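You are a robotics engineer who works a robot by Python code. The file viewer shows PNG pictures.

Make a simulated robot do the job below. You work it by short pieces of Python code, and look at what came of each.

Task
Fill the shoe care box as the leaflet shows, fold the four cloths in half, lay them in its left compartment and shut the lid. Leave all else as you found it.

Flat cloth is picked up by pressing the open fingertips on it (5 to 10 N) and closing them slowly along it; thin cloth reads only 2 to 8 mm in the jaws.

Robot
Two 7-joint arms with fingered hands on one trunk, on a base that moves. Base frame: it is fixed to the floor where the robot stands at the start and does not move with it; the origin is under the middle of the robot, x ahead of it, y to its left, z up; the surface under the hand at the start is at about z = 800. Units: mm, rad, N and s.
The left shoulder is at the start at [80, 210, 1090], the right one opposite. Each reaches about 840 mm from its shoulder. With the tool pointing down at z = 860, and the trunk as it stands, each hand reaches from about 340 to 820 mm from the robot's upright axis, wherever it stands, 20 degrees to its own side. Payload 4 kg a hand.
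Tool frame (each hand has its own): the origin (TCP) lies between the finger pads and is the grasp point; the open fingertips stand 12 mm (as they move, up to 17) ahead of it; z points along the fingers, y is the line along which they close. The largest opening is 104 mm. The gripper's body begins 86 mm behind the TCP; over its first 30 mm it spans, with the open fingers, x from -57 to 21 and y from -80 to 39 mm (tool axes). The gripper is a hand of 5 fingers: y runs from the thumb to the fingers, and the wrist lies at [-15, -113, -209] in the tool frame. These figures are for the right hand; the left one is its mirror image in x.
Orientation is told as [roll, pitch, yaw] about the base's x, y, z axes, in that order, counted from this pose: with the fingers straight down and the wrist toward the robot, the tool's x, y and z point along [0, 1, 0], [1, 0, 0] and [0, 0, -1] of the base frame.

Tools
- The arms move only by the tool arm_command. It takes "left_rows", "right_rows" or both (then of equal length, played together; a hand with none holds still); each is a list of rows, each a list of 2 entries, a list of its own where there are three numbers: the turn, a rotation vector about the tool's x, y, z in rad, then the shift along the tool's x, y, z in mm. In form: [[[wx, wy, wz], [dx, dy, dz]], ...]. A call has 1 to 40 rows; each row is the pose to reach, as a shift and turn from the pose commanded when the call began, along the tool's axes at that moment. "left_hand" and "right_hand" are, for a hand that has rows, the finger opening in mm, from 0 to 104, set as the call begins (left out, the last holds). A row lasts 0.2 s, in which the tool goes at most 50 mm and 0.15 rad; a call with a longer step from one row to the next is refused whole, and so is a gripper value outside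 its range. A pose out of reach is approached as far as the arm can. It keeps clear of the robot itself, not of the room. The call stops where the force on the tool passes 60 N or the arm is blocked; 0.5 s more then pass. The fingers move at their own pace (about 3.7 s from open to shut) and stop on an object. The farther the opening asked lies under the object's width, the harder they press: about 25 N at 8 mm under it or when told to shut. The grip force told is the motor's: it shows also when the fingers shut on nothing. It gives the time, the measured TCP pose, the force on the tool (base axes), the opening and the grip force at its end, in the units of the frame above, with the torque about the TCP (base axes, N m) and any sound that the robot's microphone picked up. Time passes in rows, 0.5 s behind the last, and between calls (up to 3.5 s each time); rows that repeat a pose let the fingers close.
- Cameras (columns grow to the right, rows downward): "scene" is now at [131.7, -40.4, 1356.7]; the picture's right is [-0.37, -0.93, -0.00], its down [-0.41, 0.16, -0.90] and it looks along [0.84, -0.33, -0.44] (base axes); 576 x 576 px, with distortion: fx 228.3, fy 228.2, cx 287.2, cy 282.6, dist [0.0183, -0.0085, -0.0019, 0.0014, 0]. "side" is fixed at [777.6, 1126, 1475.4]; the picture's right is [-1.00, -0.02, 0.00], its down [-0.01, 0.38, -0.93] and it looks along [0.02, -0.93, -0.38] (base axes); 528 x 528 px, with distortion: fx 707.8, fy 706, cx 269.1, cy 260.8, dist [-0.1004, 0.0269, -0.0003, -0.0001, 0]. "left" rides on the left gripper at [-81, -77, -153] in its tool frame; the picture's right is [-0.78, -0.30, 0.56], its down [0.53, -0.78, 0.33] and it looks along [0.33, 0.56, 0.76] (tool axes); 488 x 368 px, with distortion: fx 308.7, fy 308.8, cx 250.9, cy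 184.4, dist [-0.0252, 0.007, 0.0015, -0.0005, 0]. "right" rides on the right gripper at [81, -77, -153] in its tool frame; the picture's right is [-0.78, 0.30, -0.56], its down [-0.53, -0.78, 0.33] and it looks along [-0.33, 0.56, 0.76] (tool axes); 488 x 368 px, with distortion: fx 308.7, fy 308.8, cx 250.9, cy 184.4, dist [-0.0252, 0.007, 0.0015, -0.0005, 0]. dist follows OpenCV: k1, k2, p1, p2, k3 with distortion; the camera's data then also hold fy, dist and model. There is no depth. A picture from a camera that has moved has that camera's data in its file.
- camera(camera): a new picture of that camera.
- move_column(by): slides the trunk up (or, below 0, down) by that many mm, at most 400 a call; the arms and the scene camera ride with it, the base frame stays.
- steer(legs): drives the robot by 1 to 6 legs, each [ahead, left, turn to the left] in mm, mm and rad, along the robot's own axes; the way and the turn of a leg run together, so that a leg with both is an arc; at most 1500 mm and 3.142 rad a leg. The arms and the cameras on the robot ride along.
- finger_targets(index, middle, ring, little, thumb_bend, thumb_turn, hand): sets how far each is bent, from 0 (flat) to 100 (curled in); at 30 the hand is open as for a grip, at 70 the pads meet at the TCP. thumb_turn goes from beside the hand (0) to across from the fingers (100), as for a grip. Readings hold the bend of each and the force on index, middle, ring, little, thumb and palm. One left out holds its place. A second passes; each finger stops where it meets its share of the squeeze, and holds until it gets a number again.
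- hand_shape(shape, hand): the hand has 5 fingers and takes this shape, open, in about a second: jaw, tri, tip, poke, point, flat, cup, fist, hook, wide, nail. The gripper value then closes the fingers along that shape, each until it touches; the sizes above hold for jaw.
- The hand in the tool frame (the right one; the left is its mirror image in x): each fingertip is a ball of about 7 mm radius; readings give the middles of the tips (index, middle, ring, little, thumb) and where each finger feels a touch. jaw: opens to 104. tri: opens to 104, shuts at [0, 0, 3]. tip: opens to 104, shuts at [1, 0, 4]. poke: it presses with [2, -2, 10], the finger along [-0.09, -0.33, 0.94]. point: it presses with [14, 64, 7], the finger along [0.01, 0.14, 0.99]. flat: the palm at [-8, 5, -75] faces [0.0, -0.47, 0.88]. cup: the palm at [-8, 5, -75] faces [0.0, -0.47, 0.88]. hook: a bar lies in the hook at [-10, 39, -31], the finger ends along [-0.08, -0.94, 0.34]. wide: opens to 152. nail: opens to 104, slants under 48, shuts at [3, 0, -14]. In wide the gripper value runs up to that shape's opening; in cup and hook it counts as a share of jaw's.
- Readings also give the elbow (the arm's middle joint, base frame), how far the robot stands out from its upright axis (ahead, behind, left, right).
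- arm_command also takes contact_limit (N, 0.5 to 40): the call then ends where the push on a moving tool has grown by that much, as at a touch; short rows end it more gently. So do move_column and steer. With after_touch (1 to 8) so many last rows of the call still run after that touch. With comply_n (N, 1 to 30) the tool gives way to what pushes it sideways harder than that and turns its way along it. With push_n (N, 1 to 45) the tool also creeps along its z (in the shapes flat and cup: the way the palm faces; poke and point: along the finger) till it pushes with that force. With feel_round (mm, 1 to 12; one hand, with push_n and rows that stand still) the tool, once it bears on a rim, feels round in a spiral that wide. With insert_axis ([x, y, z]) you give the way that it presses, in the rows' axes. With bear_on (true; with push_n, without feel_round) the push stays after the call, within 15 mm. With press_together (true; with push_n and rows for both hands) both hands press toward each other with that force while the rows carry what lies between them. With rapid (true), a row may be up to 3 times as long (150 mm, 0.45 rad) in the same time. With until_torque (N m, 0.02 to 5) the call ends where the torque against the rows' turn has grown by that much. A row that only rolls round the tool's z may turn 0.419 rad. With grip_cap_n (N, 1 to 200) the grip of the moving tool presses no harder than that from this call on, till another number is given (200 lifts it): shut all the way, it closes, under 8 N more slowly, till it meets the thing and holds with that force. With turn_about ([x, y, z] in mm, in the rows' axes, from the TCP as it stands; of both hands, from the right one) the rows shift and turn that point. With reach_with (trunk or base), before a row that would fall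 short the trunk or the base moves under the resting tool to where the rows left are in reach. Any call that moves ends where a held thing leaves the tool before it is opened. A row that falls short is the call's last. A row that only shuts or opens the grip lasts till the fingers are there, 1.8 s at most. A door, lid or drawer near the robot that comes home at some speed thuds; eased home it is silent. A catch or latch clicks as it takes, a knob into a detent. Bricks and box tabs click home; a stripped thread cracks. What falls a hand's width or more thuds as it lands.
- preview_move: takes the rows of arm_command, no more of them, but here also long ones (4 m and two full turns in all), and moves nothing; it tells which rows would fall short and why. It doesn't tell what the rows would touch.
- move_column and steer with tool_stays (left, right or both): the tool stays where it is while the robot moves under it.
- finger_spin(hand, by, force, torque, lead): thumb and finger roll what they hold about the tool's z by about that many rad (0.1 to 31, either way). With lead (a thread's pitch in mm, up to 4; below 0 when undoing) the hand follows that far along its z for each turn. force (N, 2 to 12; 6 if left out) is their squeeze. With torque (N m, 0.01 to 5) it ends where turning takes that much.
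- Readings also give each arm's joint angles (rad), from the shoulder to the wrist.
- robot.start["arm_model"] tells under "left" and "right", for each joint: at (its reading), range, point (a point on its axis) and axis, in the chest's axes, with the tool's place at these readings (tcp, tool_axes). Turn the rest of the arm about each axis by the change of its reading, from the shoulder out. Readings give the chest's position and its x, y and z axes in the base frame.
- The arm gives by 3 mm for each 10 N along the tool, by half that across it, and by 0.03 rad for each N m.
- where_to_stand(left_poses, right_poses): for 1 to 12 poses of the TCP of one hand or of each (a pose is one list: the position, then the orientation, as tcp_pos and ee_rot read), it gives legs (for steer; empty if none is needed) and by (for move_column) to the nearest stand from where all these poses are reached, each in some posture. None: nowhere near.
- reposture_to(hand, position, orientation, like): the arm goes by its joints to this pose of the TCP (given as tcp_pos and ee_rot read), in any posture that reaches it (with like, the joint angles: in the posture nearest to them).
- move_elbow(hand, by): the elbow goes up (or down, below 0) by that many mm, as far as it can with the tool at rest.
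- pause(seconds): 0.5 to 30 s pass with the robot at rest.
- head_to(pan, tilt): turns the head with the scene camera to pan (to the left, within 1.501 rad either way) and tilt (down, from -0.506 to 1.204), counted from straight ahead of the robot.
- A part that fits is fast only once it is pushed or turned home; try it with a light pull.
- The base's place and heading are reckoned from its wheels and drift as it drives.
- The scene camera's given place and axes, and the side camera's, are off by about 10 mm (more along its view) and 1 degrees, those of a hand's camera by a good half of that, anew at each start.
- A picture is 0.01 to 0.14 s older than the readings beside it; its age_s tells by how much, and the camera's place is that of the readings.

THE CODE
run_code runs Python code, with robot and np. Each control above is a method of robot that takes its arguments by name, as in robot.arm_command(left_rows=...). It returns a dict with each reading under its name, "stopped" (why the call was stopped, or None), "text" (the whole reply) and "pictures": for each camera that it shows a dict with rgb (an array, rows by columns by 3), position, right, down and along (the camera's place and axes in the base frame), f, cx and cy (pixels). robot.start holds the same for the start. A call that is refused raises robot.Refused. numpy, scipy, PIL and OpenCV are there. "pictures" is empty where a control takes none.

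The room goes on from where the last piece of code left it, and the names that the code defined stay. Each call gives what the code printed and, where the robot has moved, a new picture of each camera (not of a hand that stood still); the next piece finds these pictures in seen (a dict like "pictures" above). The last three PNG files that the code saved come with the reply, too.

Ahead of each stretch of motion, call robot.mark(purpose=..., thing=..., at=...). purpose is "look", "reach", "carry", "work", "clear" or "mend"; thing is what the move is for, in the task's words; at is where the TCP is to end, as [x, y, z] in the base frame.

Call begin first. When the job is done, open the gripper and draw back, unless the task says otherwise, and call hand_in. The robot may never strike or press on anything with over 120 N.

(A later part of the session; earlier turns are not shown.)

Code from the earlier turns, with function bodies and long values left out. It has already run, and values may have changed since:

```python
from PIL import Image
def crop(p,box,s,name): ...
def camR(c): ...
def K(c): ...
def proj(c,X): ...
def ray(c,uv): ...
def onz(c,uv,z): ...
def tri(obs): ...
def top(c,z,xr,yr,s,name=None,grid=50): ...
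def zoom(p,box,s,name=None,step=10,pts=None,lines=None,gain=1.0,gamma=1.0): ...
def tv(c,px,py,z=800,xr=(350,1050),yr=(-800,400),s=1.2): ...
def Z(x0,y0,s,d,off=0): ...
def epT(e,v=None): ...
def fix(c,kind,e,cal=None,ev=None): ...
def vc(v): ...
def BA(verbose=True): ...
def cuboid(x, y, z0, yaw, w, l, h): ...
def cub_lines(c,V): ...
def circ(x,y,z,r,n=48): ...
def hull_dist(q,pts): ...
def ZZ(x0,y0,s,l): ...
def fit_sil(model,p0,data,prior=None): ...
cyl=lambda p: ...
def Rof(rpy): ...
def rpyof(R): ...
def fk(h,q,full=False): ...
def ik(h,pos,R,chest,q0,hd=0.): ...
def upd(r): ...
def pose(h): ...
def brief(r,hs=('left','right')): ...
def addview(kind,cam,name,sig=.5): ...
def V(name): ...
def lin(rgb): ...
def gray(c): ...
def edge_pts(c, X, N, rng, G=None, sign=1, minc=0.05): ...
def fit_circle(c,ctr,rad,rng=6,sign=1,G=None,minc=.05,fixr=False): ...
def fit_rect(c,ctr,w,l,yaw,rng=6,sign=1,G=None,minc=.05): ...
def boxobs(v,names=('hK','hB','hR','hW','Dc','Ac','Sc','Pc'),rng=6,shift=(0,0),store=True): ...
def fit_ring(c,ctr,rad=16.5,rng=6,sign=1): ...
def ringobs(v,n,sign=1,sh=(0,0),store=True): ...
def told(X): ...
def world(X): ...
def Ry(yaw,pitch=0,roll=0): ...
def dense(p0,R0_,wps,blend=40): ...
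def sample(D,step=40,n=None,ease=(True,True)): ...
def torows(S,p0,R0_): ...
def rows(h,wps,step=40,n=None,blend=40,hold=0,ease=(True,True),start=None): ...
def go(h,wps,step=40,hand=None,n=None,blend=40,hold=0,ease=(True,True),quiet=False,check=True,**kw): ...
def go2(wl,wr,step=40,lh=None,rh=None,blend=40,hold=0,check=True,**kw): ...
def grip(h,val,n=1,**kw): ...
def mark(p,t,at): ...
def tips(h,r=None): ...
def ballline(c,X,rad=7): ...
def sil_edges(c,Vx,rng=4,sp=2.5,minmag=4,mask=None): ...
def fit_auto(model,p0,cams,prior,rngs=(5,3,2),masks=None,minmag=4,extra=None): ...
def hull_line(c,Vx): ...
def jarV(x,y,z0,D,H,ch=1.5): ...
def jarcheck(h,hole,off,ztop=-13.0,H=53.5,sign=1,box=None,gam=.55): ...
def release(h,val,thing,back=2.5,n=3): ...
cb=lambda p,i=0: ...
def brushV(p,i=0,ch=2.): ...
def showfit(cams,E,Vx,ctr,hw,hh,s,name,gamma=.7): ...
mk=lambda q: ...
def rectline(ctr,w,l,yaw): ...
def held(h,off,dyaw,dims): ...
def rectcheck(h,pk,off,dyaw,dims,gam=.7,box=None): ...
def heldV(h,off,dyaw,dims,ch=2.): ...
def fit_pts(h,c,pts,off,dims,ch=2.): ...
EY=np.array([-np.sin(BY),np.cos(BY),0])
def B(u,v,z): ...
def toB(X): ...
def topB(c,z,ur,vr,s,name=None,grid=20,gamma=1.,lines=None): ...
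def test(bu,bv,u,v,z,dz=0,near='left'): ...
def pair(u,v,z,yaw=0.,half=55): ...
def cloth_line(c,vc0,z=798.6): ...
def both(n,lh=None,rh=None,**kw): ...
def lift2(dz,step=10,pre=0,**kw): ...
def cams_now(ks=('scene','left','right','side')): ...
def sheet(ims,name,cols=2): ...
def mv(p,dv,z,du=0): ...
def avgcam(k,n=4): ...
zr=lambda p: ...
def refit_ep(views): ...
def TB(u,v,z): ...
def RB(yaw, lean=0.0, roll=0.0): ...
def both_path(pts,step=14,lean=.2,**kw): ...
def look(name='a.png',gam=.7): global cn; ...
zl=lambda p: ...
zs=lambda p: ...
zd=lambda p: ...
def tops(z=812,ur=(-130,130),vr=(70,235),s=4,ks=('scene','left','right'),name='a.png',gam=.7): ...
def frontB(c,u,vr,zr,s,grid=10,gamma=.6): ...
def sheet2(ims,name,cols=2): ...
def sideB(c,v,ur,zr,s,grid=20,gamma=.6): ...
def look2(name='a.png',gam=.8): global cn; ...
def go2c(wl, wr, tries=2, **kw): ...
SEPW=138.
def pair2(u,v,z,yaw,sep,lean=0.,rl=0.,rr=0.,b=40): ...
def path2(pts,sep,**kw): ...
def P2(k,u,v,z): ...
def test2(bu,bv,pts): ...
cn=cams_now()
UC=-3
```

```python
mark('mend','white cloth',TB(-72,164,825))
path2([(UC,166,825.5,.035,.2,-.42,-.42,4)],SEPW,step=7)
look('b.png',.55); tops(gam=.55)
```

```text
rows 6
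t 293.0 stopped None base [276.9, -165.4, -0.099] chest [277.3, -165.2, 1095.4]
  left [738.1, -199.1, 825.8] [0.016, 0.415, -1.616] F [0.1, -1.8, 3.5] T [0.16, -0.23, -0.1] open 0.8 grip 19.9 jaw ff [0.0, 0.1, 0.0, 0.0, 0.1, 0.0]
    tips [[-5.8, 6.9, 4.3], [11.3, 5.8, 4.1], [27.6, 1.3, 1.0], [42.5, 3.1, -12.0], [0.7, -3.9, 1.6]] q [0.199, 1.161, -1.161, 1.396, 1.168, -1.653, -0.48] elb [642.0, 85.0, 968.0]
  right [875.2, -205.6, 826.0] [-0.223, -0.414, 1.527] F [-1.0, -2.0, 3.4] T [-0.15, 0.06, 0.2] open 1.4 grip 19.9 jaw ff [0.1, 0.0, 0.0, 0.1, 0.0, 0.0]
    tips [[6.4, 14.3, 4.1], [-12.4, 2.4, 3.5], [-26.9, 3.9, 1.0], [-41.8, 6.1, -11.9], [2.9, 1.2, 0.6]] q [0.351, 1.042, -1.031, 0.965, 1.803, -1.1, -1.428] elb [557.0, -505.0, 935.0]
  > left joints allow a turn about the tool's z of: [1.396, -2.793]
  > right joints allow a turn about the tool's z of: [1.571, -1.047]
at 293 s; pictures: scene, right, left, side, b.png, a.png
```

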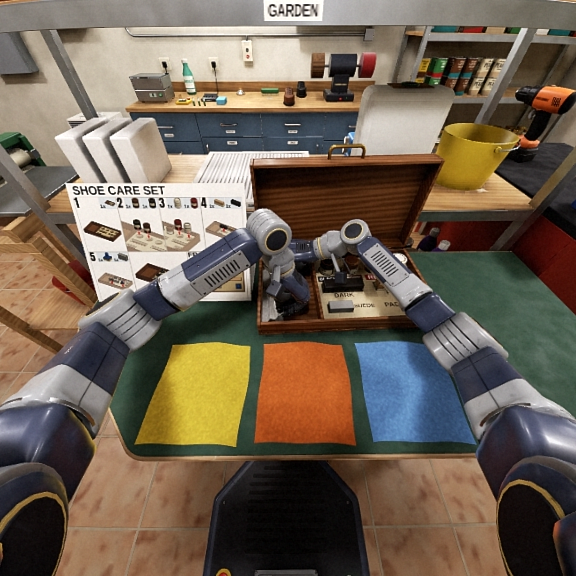

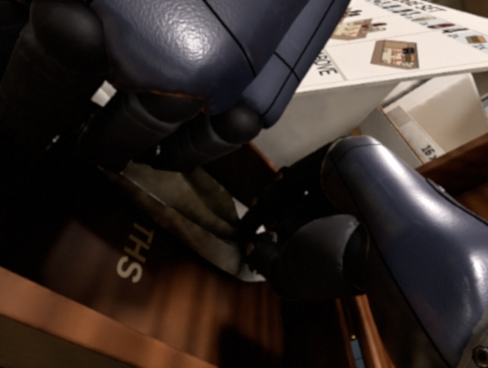

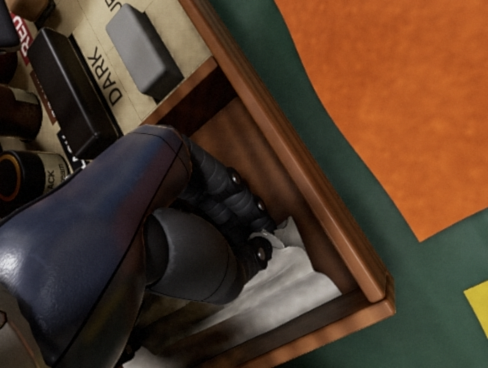

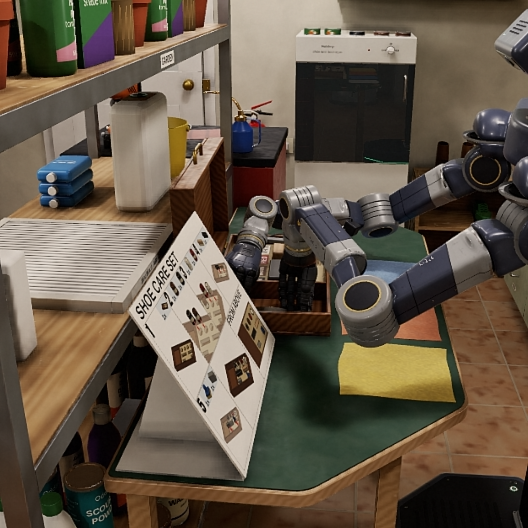

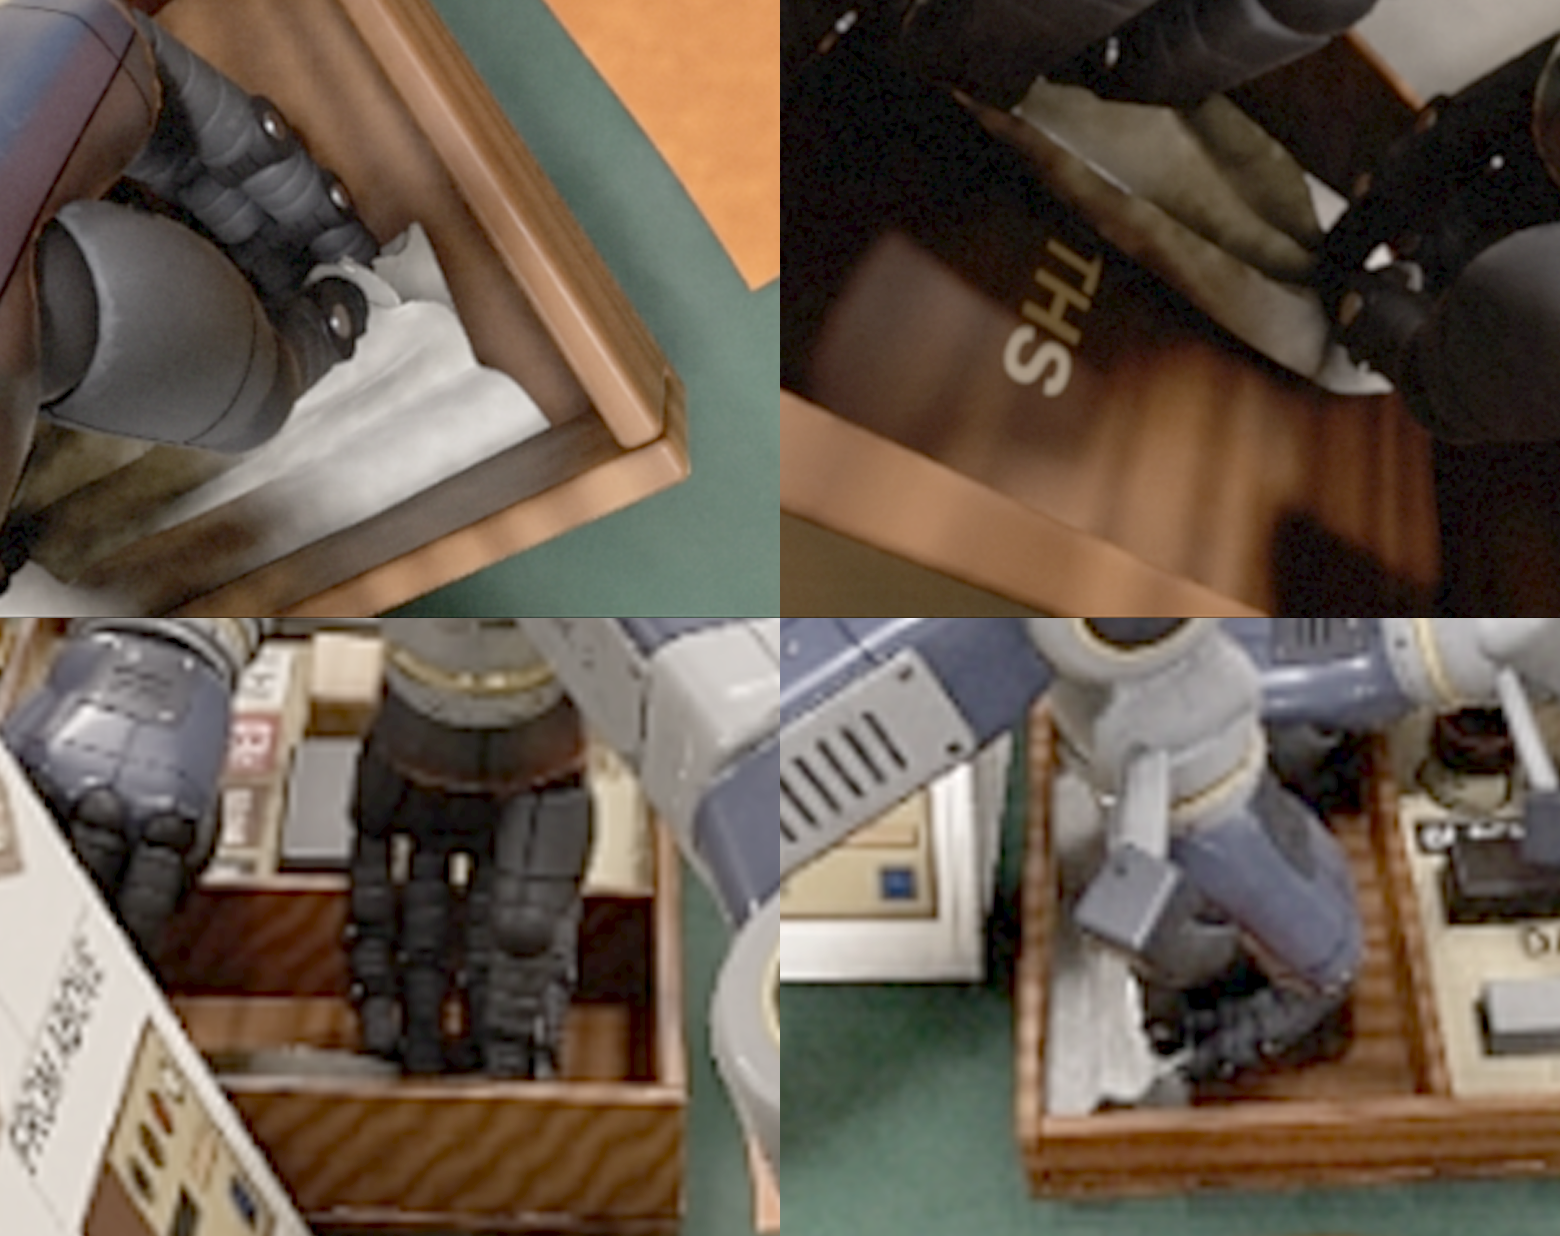

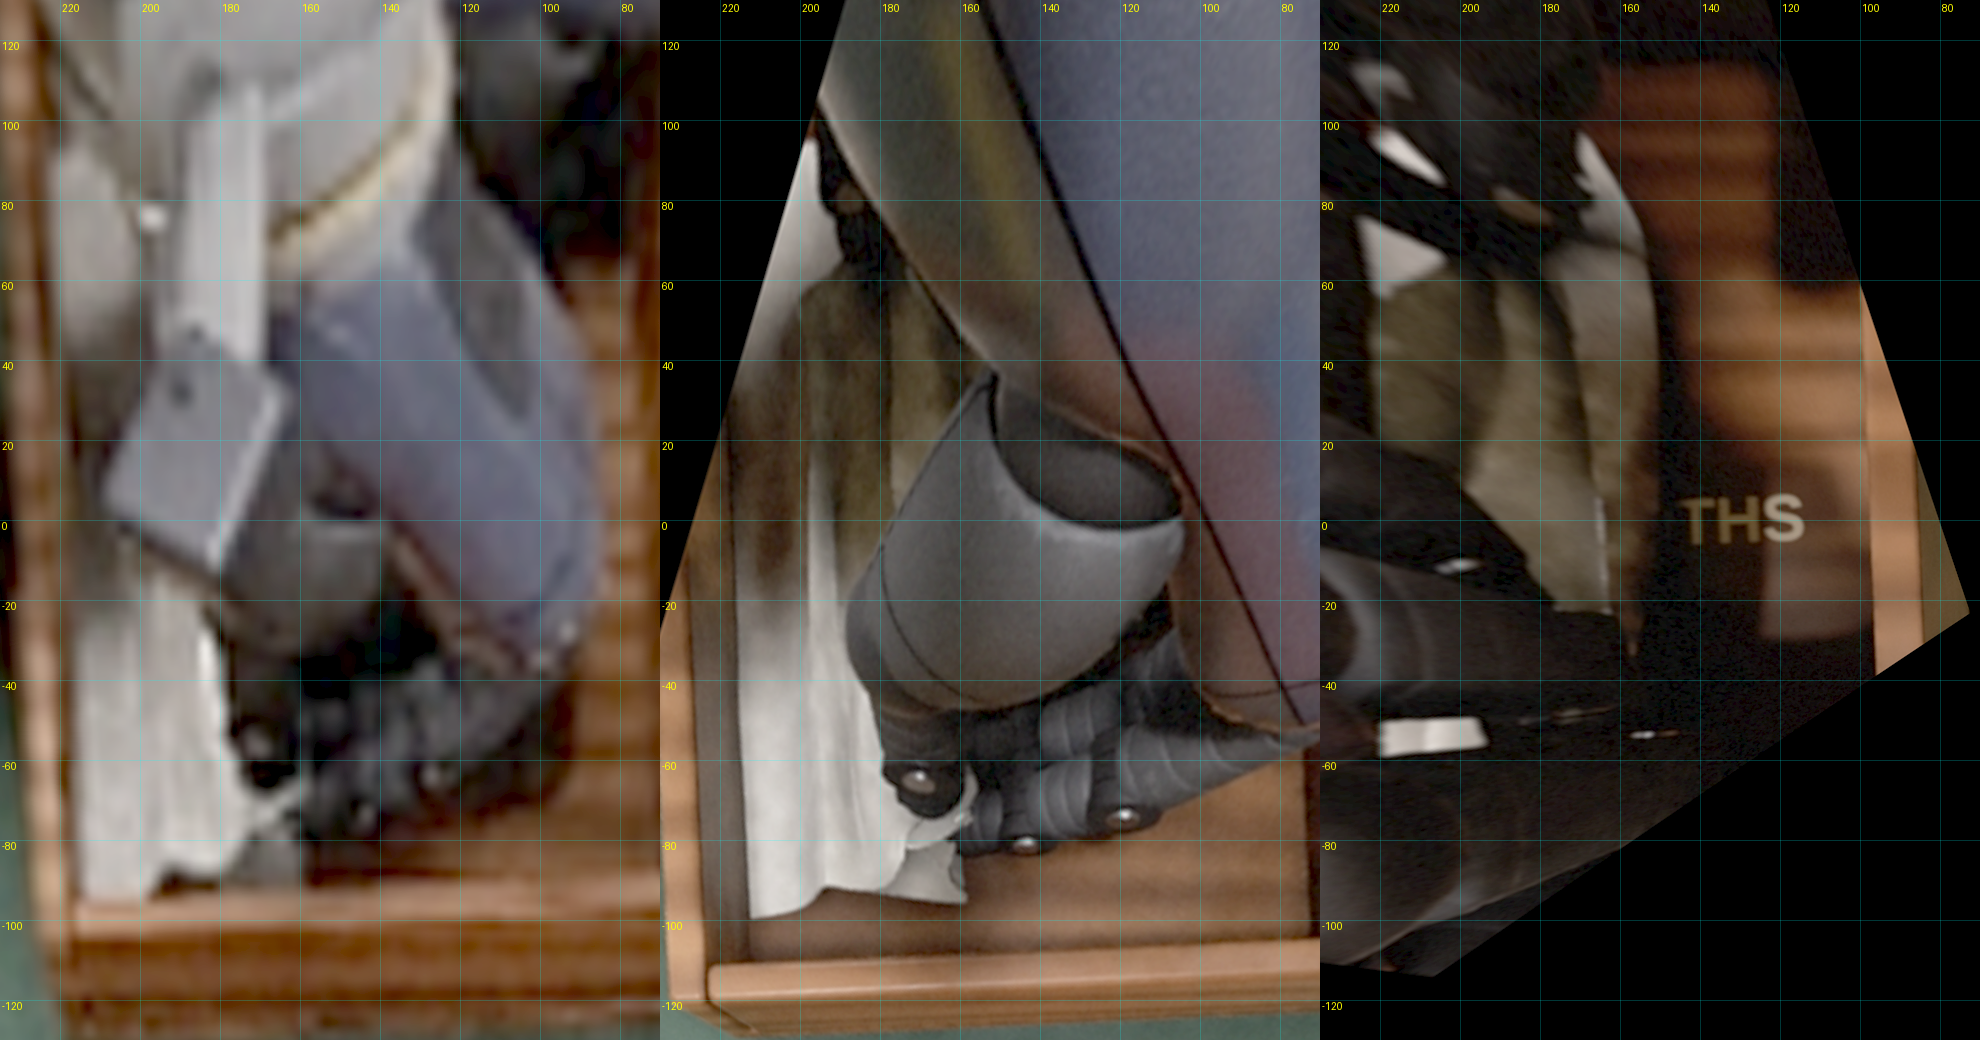

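```python
mark('clear','white cloth',TB(-80,135,900))
both(2,lh=20,rh=20)
path2([(UC,147,833,.035,.2,-.3,-.3,8),(UC,130,852,.035,.2,-.12,-.15,12),(UC-12,135,905,.03,.2,0,0,4)],SEPW,step=16)
look('b.png',.7); tops(gam=.7)
```

```text
t 294.5 stopped None base [276.8, -165.4, -0.097] chest [276.3, -164.3, 1095.5]
  left [738.2, -197.9, 827.3] [0.016, 0.415, -1.616] F [-0.2, 0.8, 8.7] T [0.1, -0.16, -0.11] open 21.2 grip 0.1 jaw ff [0.0, 0.0, 0.0, 0.1, 0.1, 0.0]
    tips [[-6.9, 15.7, 2.9], [10.7, 16.9, 3.9], [27.8, 17.8, -0.1], [43.3, 20.8, -12.5], [-0.2, -17.5, 2.8]] q [0.199, 1.162, -1.159, 1.393, 1.169, -1.655, -0.482] elb [642.0, 85.0, 969.0]
  right [874.8, -203.9, 829.1] [-0.227, -0.415, 1.529] F [-0.4, -0.6, 8.3] T [-0.13, 0.12, 0.29] open 23.2 grip 0.0 jaw ff [0.0, 0.0, 0.0, 0.1, 0.1, 0.0]
    tips [[7.0, 17.5, 4.4], [-11.2, 16.6, 4.9], [-26.8, 16.6, -1.4], [-43.2, 19.8, -11.8], [-0.9, -19.0, 2.2]] q [0.349, 1.045, -1.03, 0.967, 1.803, -1.1, -1.424] elb [558.0, -505.0, 936.0]
  > left joints allow a turn about the tool's z of: [1.396, -2.793]
  > right joints allow a turn about the tool's z of: [1.571, -1.047]
rows 12
t 297.5 stopped None base [276.9, -165.4, -0.099] chest [277.8, -164.9, 1095.3]
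  left [722.8, -229.3, 903.2] [-0.002, 0.009, -1.627] F [-2.3, -0.8, -0.4] T [0.01, -0.35, -0.19] open 21.2 grip 0.1 jaw ff [0.0, 0.0, 0.0, 0.0, 0.0, 0.1]
    tips [[-4.9, 17.0, 3.7], [10.7, 16.9, 3.9], [27.8, 17.8, -0.1], [43.3, 20.8, -12.5], [-0.2, -17.5, 2.8]] q [0.3, 1.11, -0.951, 1.555, 1.351, -1.557, -0.496] elb [628.0, 108.0, 952.0]
  right [861.8, -237.3, 901.6] [-0.19, 0.004, 1.517] F [-1.1, 0.1, 1.2] T [-0.12, -0.03, -0.02] open 20.6 grip 0.0 jaw ff [0.0, 0.0, 0.0, 0.1, 0.0, 0.0]
    tips [[7.0, 17.5, 4.4], [-11.2, 16.6, 4.9], [-26.8, 16.6, -1.4], [-43.2, 19.8, -11.8], [-0.5, -19.2, 2.7]] q [0.335, 1.379, -1.168, 1.079, 1.625, -1.306, -1.018] elb [594.0, -519.0, 1030.0]
  > left joints allow a turn about the tool's z of: [1.571, -3.142]
  > right joints allow a turn about the tool's z of: [1.571, -1.047]
at 298 s; pictures: scene, right, left, side, b.png, a.png
```

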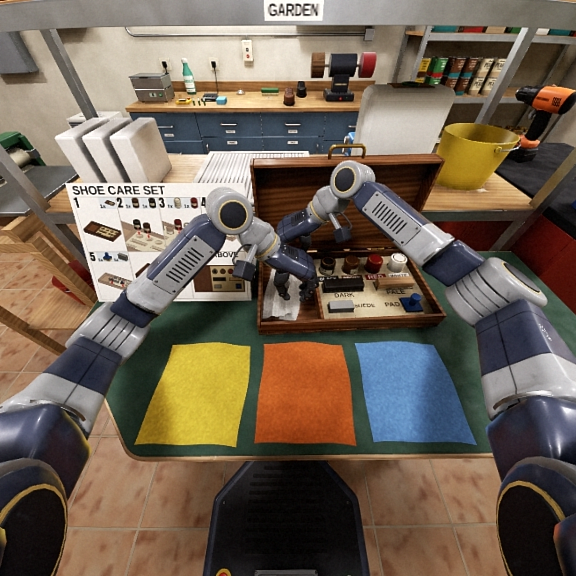

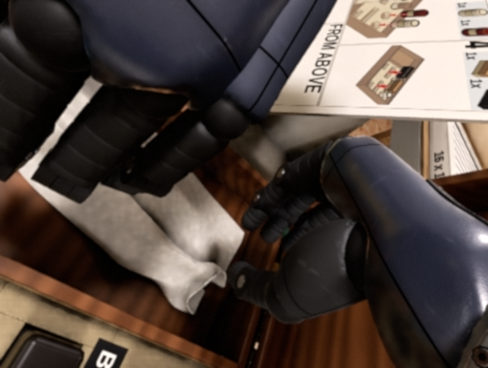

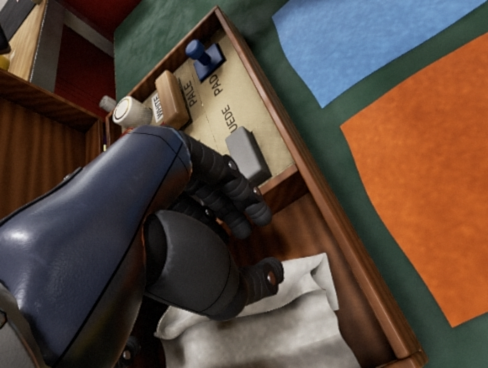

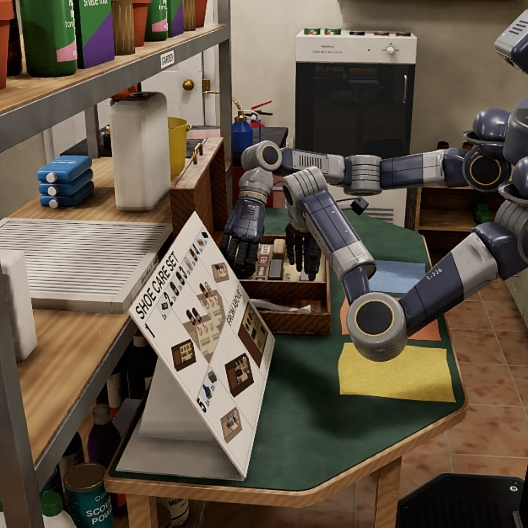

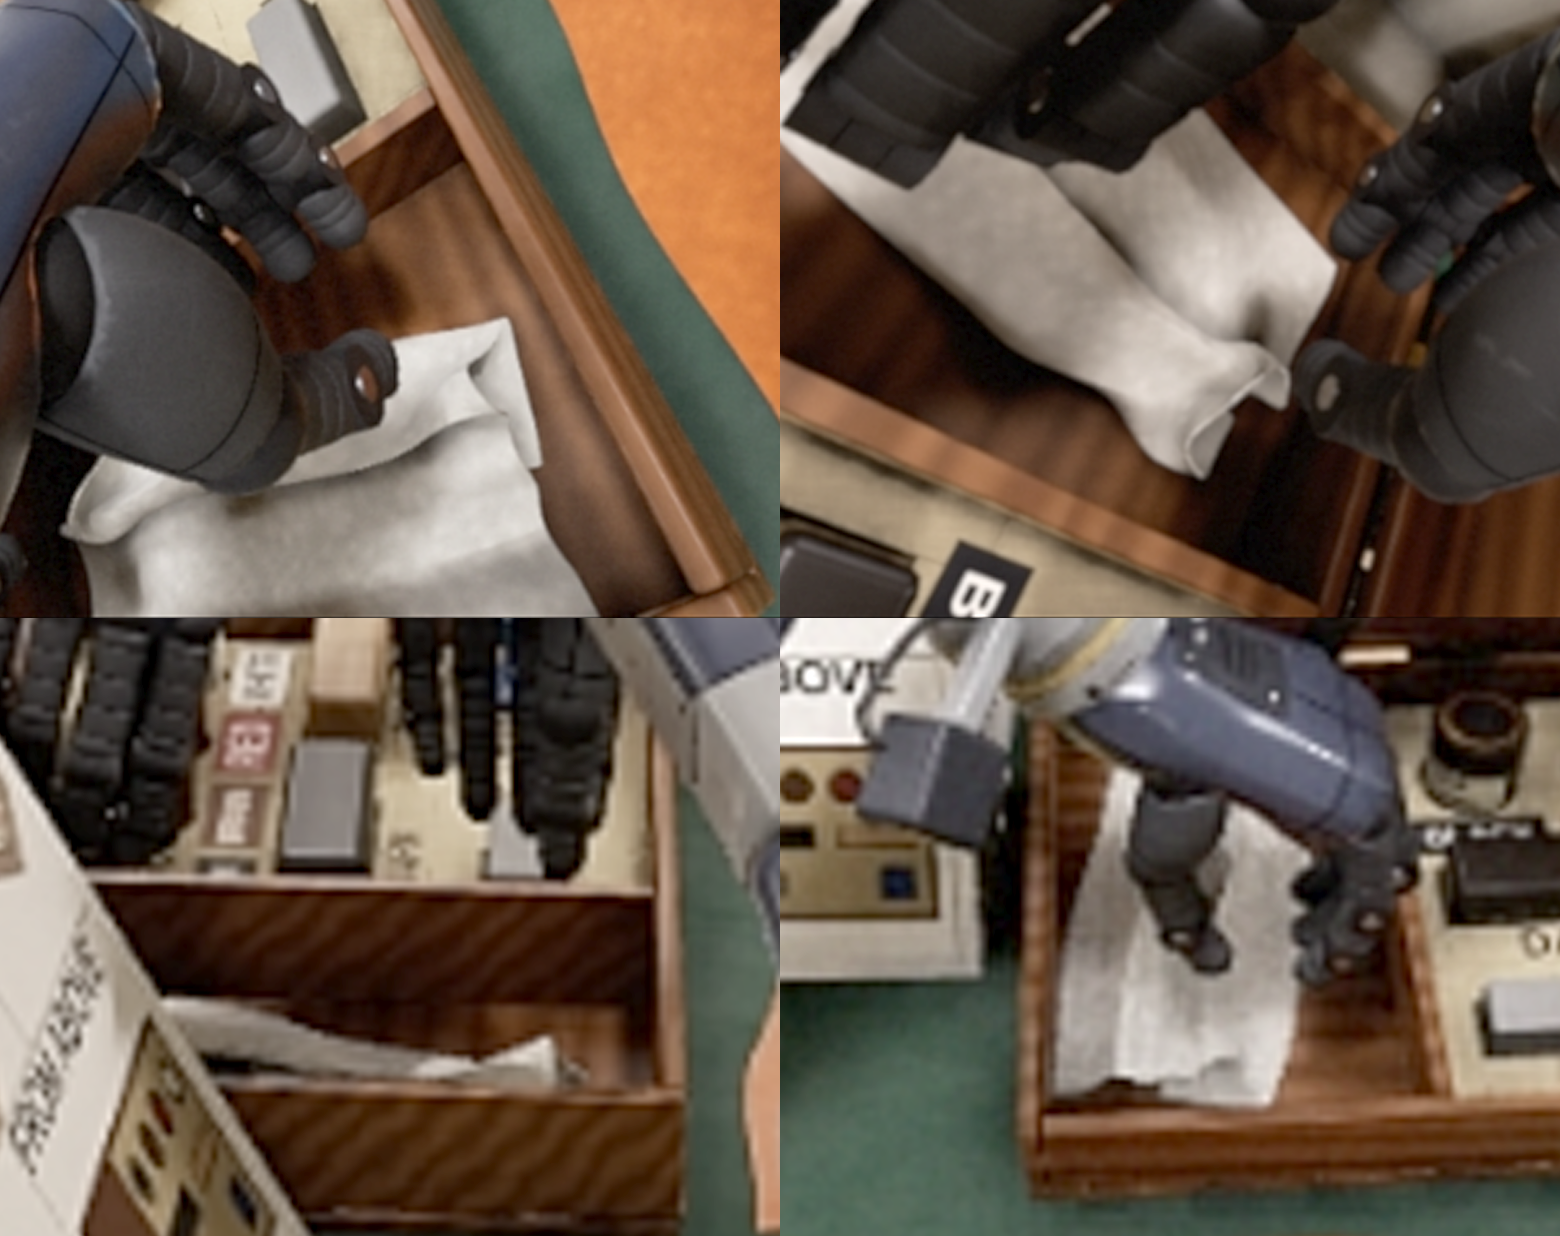

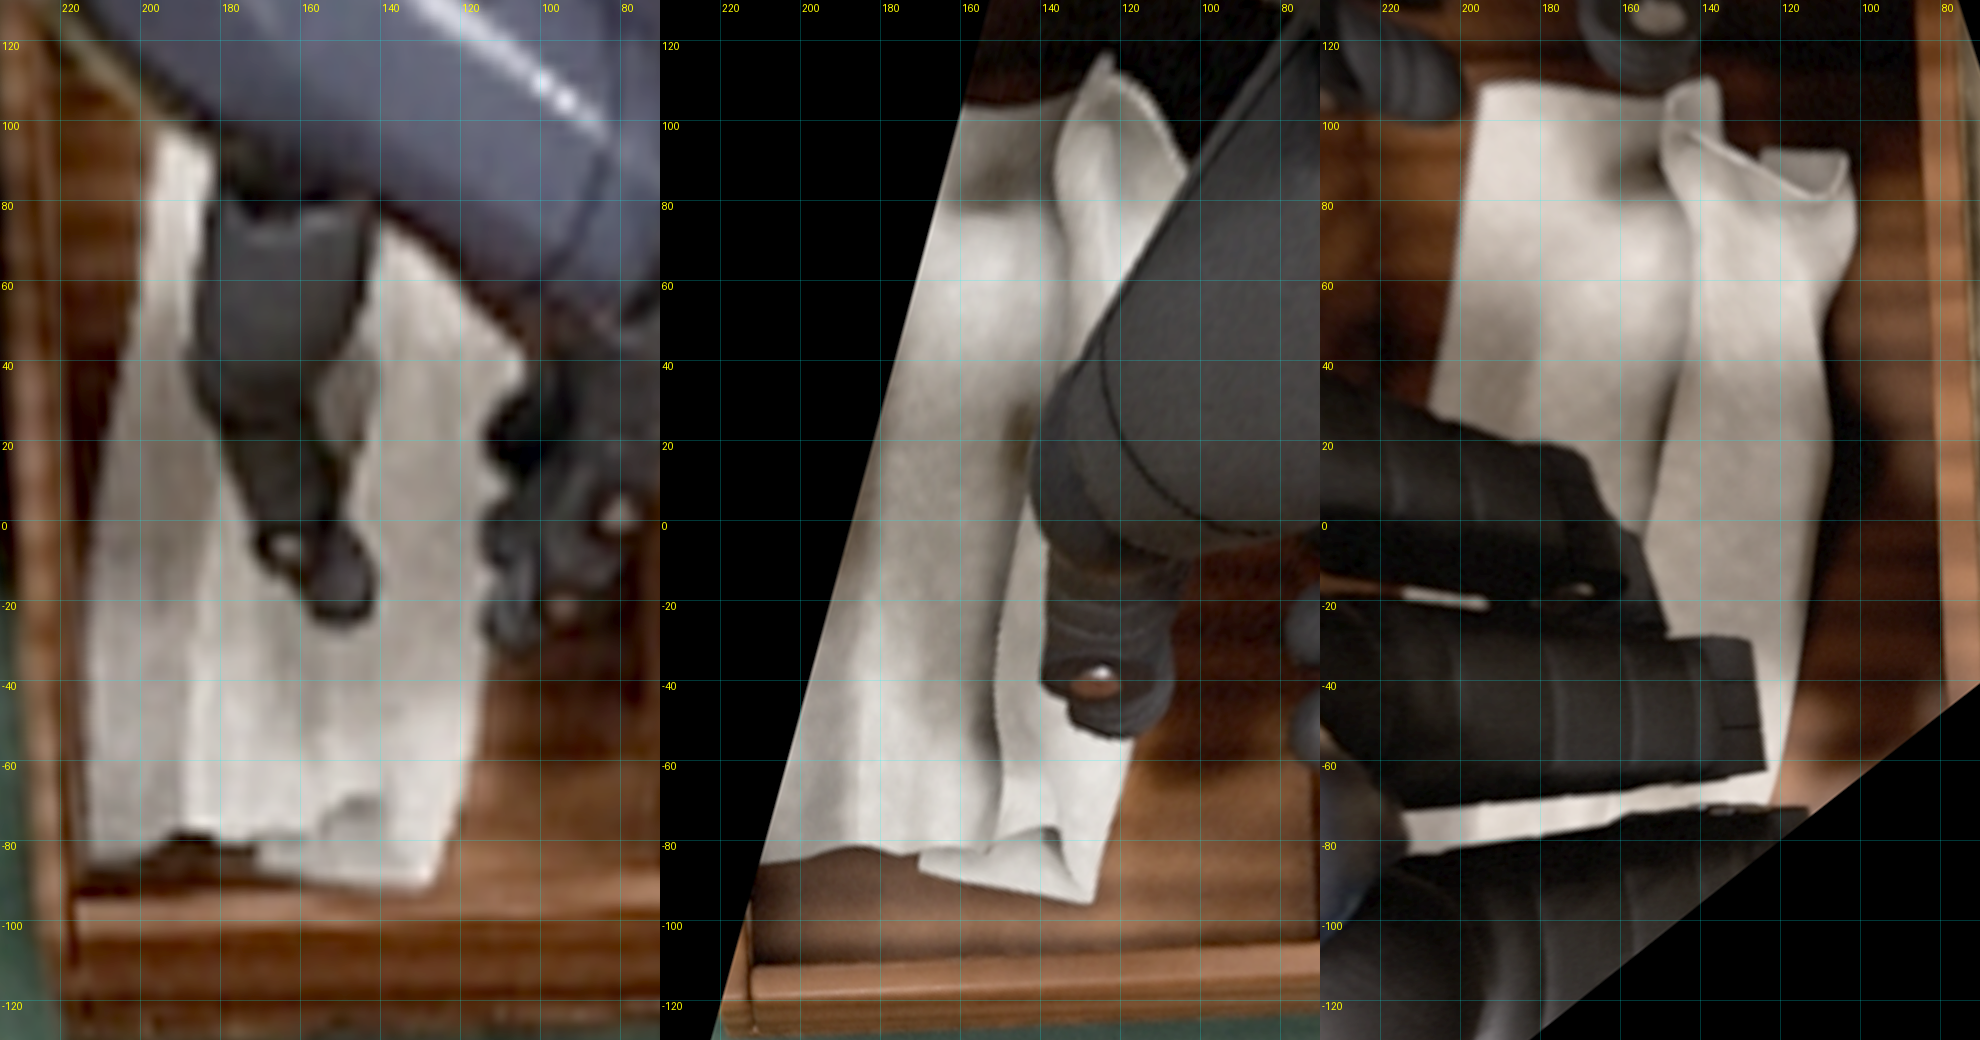

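```python
sheet2([zoom(cn['left'],(280,240,370,368),6.5,step=10,gamma=.9),zoom(cn['right'],(150,220,260,330),7,step=10,gamma=.8),zoom(cn['scene'],(260,290,305,325),20,step=5,gamma=1.),zoom(cn['side'],(240,290,325,320),11,step=5,gamma=.8)],'a.png')
zoom(cn['left'],(145,290,235,368),8,'b.png',step=10,gamma=.8)
```

```text
at 298 s; pictures: a.png, b.png
```

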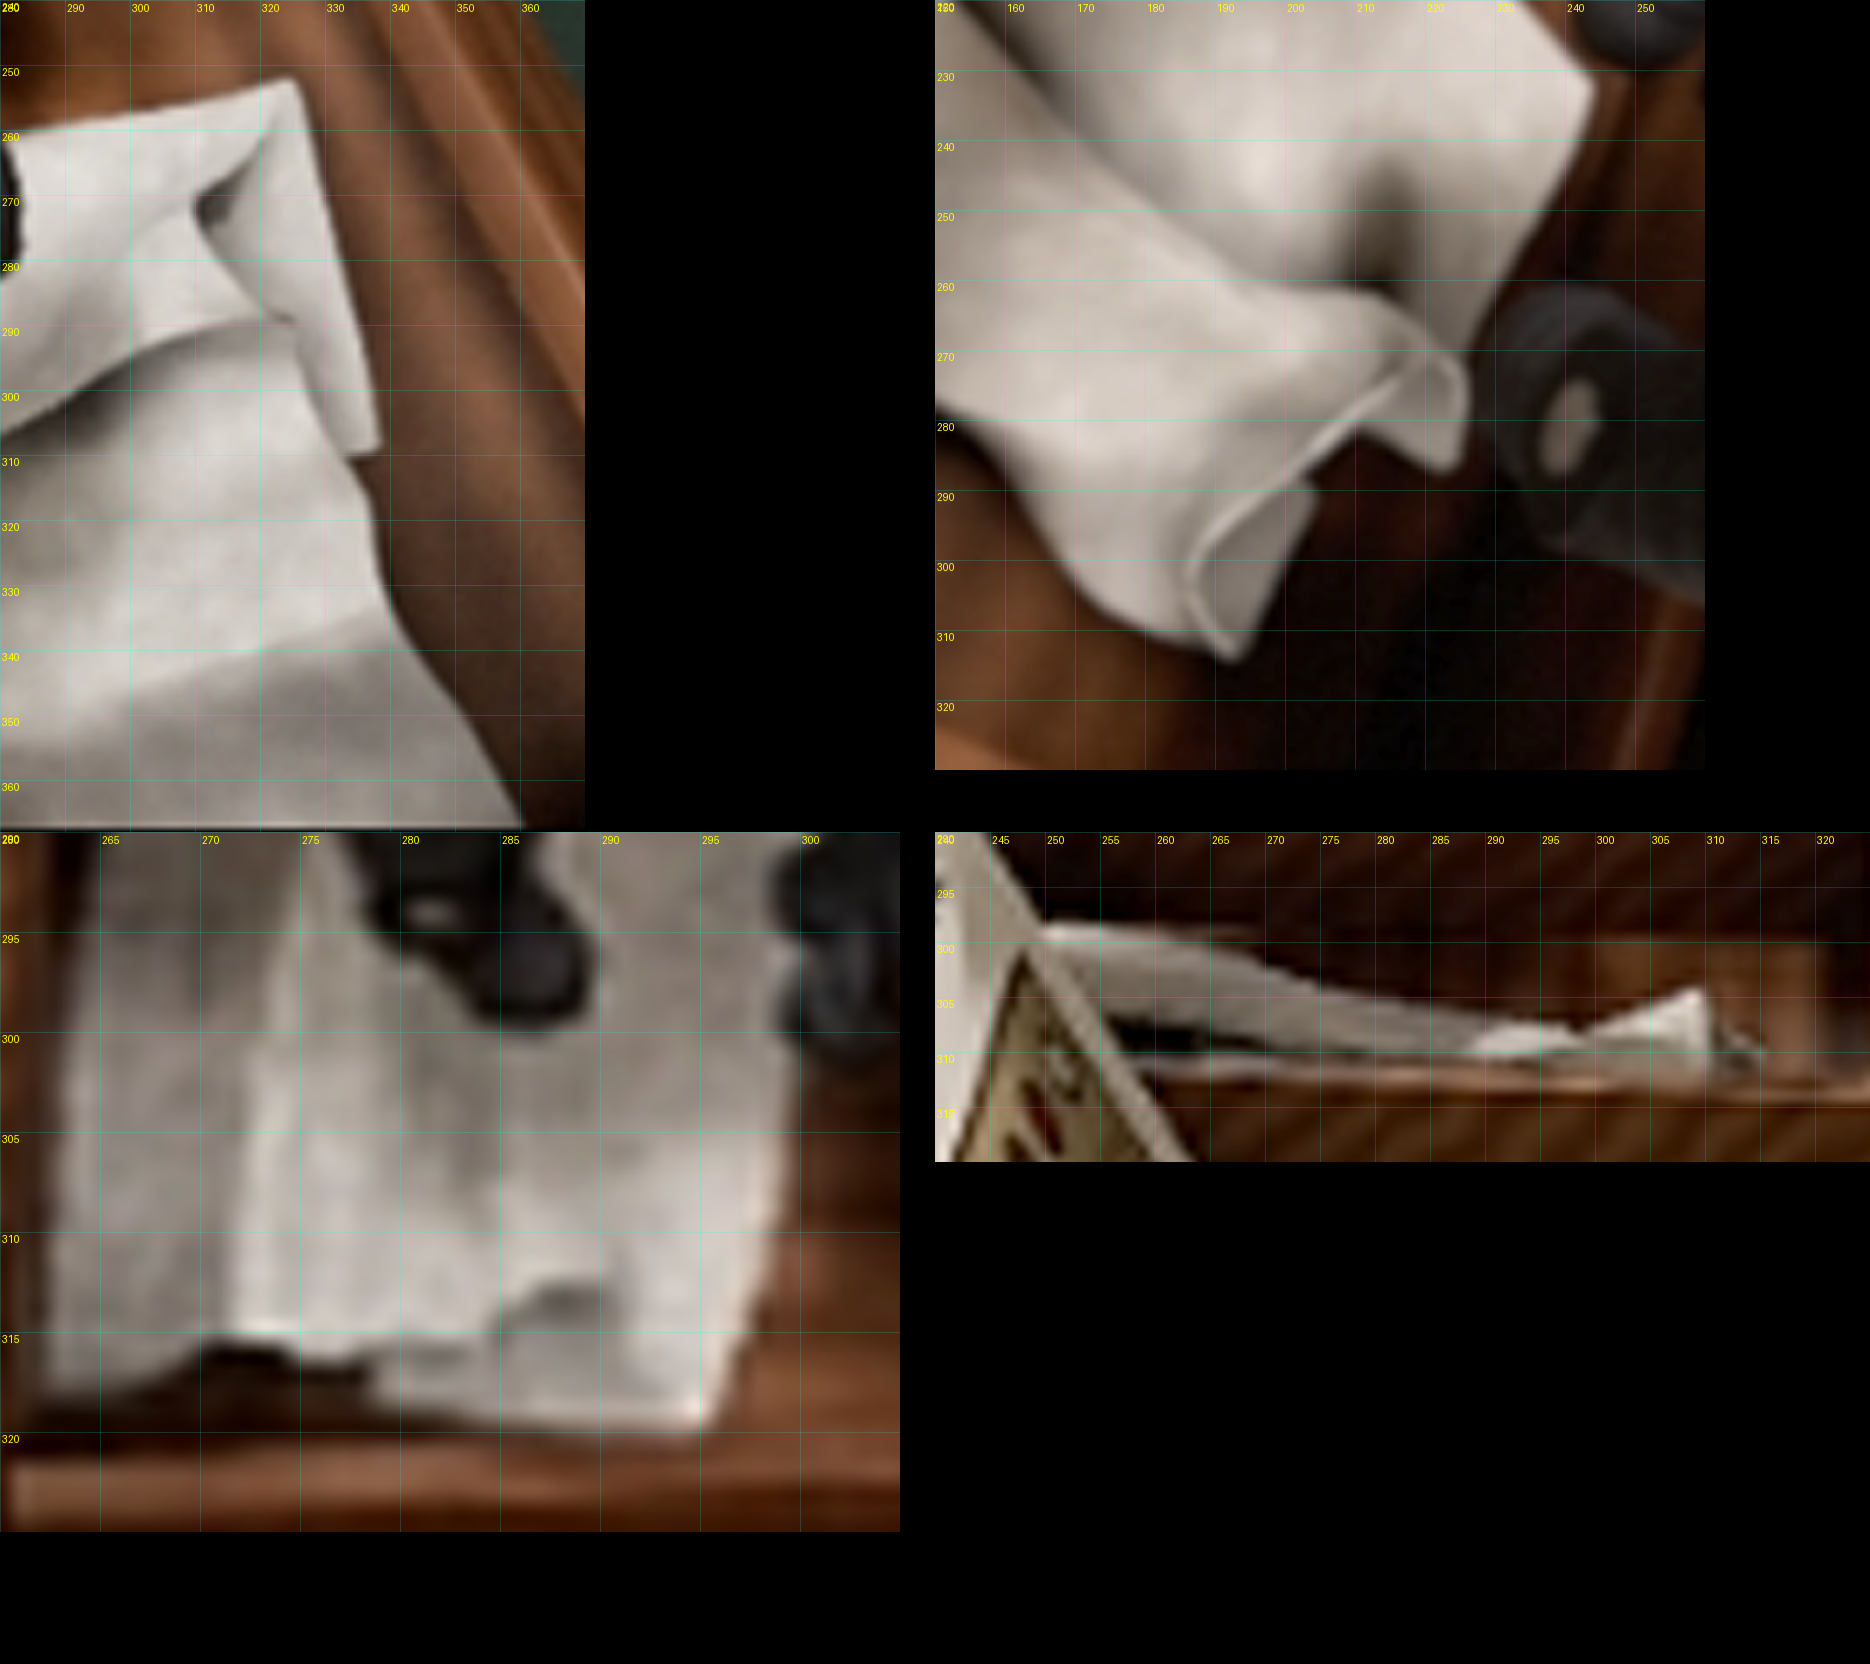

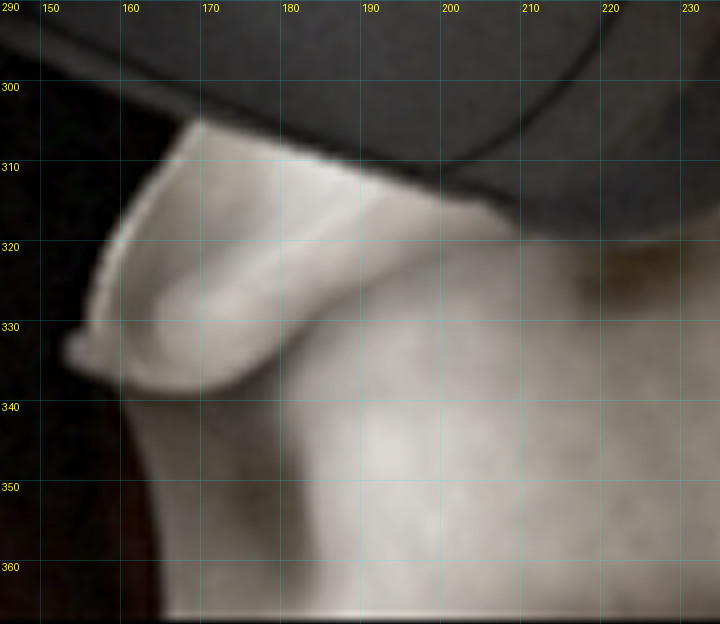

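```python
A=lambda *a: np.array(a,float)
for nm,obs in (('near crest',[(cn['left'],A(309.5,272)),(cn['scene'],A(289.5,312.3)),(cn['side'],A(309.5,304.3))]),
   ('near left shoulder',[(cn['left'],A(324,289)),(cn['scene'],A(284.5,315.5))]),
   ('near bend',[(cn['left'],A(325.5,252)),(cn['scene'],A(295.7,319.8)),(cn['side'],A(315,310.5))]),
   ('near low hem',[(cn['left'],A(338.5,309)),(cn['scene'],A(278.5,318.5))]),
   ('near hump',[(cn['left'],A(339.5,333)),(cn['scene'],A(271.5,315.7))]),
   ('far crest1',[(cn['left'],A(156,328)),(cn['right'],A(217,273))]),
   ('far crest1b',[(cn['left'],A(160,337)),(cn['right'],A(222,271))]),
   ('far valley',[(cn['left'],A(153,334)),(cn['right'],A(224,287))]),
   ('far crest2',[(cn['left'],A(169,305)),(cn['right'],A(187,298))])):
    X,e=tri(obs); print(nm,toB(X).round(1),[x.tolist() for x in e])
# crest height along the cloth: side camera silhouette against right camera's crest line
for px in ((252,298.3),(262,299),(275,303.5),(288,306.5)):
    for v in (115,130,145):
        d=ray(cn['side'],A(*px)); o=cn['side']['position']; t=(v-toB(o)[1])/(d@EY); X=o+t*d
        print(px,toB(X).round(),proj(cn['right'],X).round(),proj(cn['left'],X).round())
zoom(cn['right'],(20,140,260,330),4.5,'a.png',step=10,gamma=.9)
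```

```text
near crest [-80.8 141.7 830.4] [[-2.5, 2.0], [0.3, 0.1], [0.9, 0.3]]
near left shoulder [-87.1 155.5 825.8] [[-0.5, -0.3], [-0.1, 0.1]]
near bend [-91.9 126.5 809.9] [[-3.7, 1.8], [0.1, 0.7], [0.8, -0.0]]
near low hem [-87.9 170.7 813.8] [[-0.1, -0.1], [-0.0, 0.0]]
near hump [-85.5 187.4 824.1] [[0.9, 0.9], [0.3, -0.1]]
far crest1 [ 74.3 130.5 845.1] [[-0.5, 0.4], [-0.7, 0.0]]
far crest1b [ 83.1 137.1 835.5] [[-1.8, 1.4], [-2.4, 0.1]]
far valley [ 95.9 129.6 830.8] [[-0.6, 0.4], [-0.7, 0.1]]
far crest2 [ 71.7 108.6 826.4] [[0.5, -0.4], [0.8, -0.1]]
(252, 298.3) [ 46. 115. 826.] [165. 274.] [189. 301.]
(252, 298.3) [ 43. 130. 833.] [178. 254.] [188. 316.]
(252, 298.3) [ 41. 145. 840.] [190. 234.] [187. 333.]
(262, 299) [ 24. 115. 825.] [142. 259.] [206. 293.]
(262, 299) [ 22. 130. 833.] [155. 239.] [205. 308.]
(262, 299) [ 20. 145. 840.] [168. 219.] [204. 324.]
(275, 303.5) [ -4. 115. 816.] [104. 239.] [234. 282.]
(275, 303.5) [ -5. 130. 823.] [118. 218.] [234. 297.]
(275, 303.5) [ -7. 145. 831.] [132. 199.] [235. 313.]
(288, 306.5) [-32. 115. 811.] [ 65. 217.] [260. 270.]
(288, 306.5) [-33. 130. 818.] [ 81. 196.] [262. 285.]
(288, 306.5) [-34. 145. 825.] [ 97. 176.] [264. 301.]
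at 298 s; pictures: a.png
```

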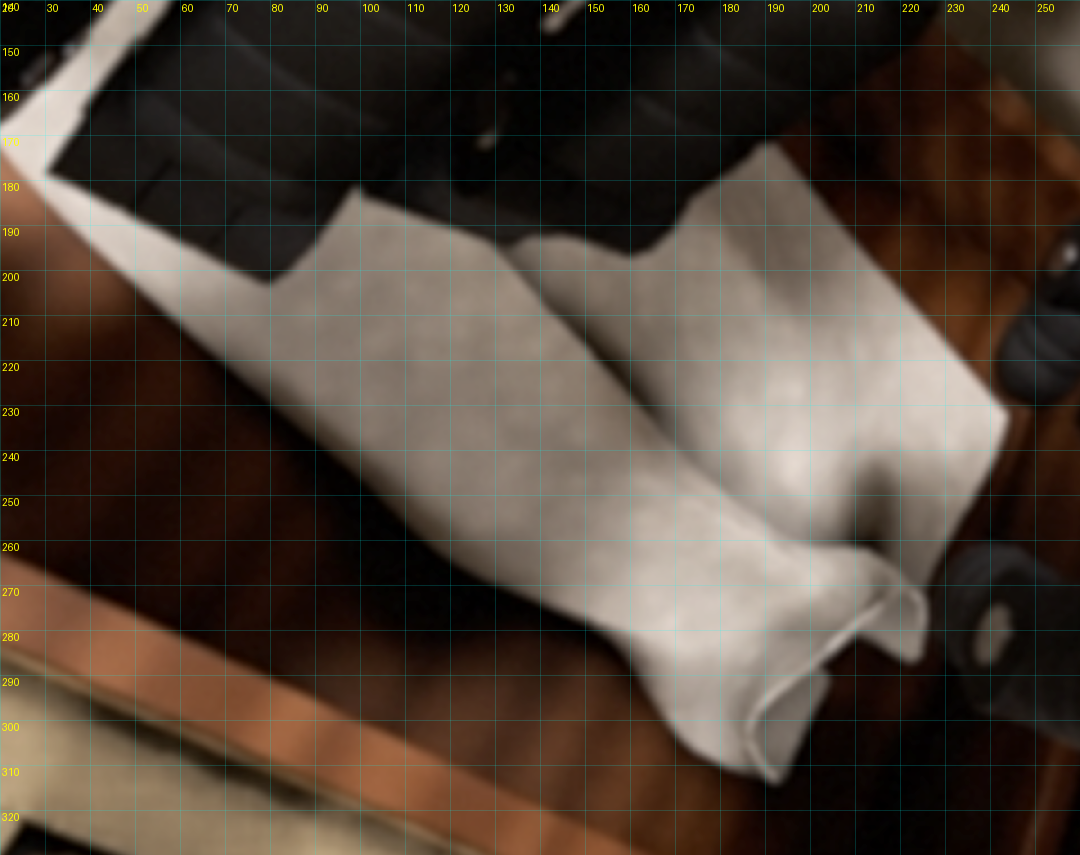

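```python
import inspect
look('a.png')
tops(z=820,name='b.png',s=4)
for h in ('left','right'):
    p,R=pose(h); print(h,toB(world(p)))
Image.fromarray(cn['scene']['rgb']).resize((1152,1152)).save('c.png')
```

```text
left [-84.3 131.9 903.2]
right [ 54.9 135.6 901.6]
at 298 s; pictures: a.png, b.png, c.png
```

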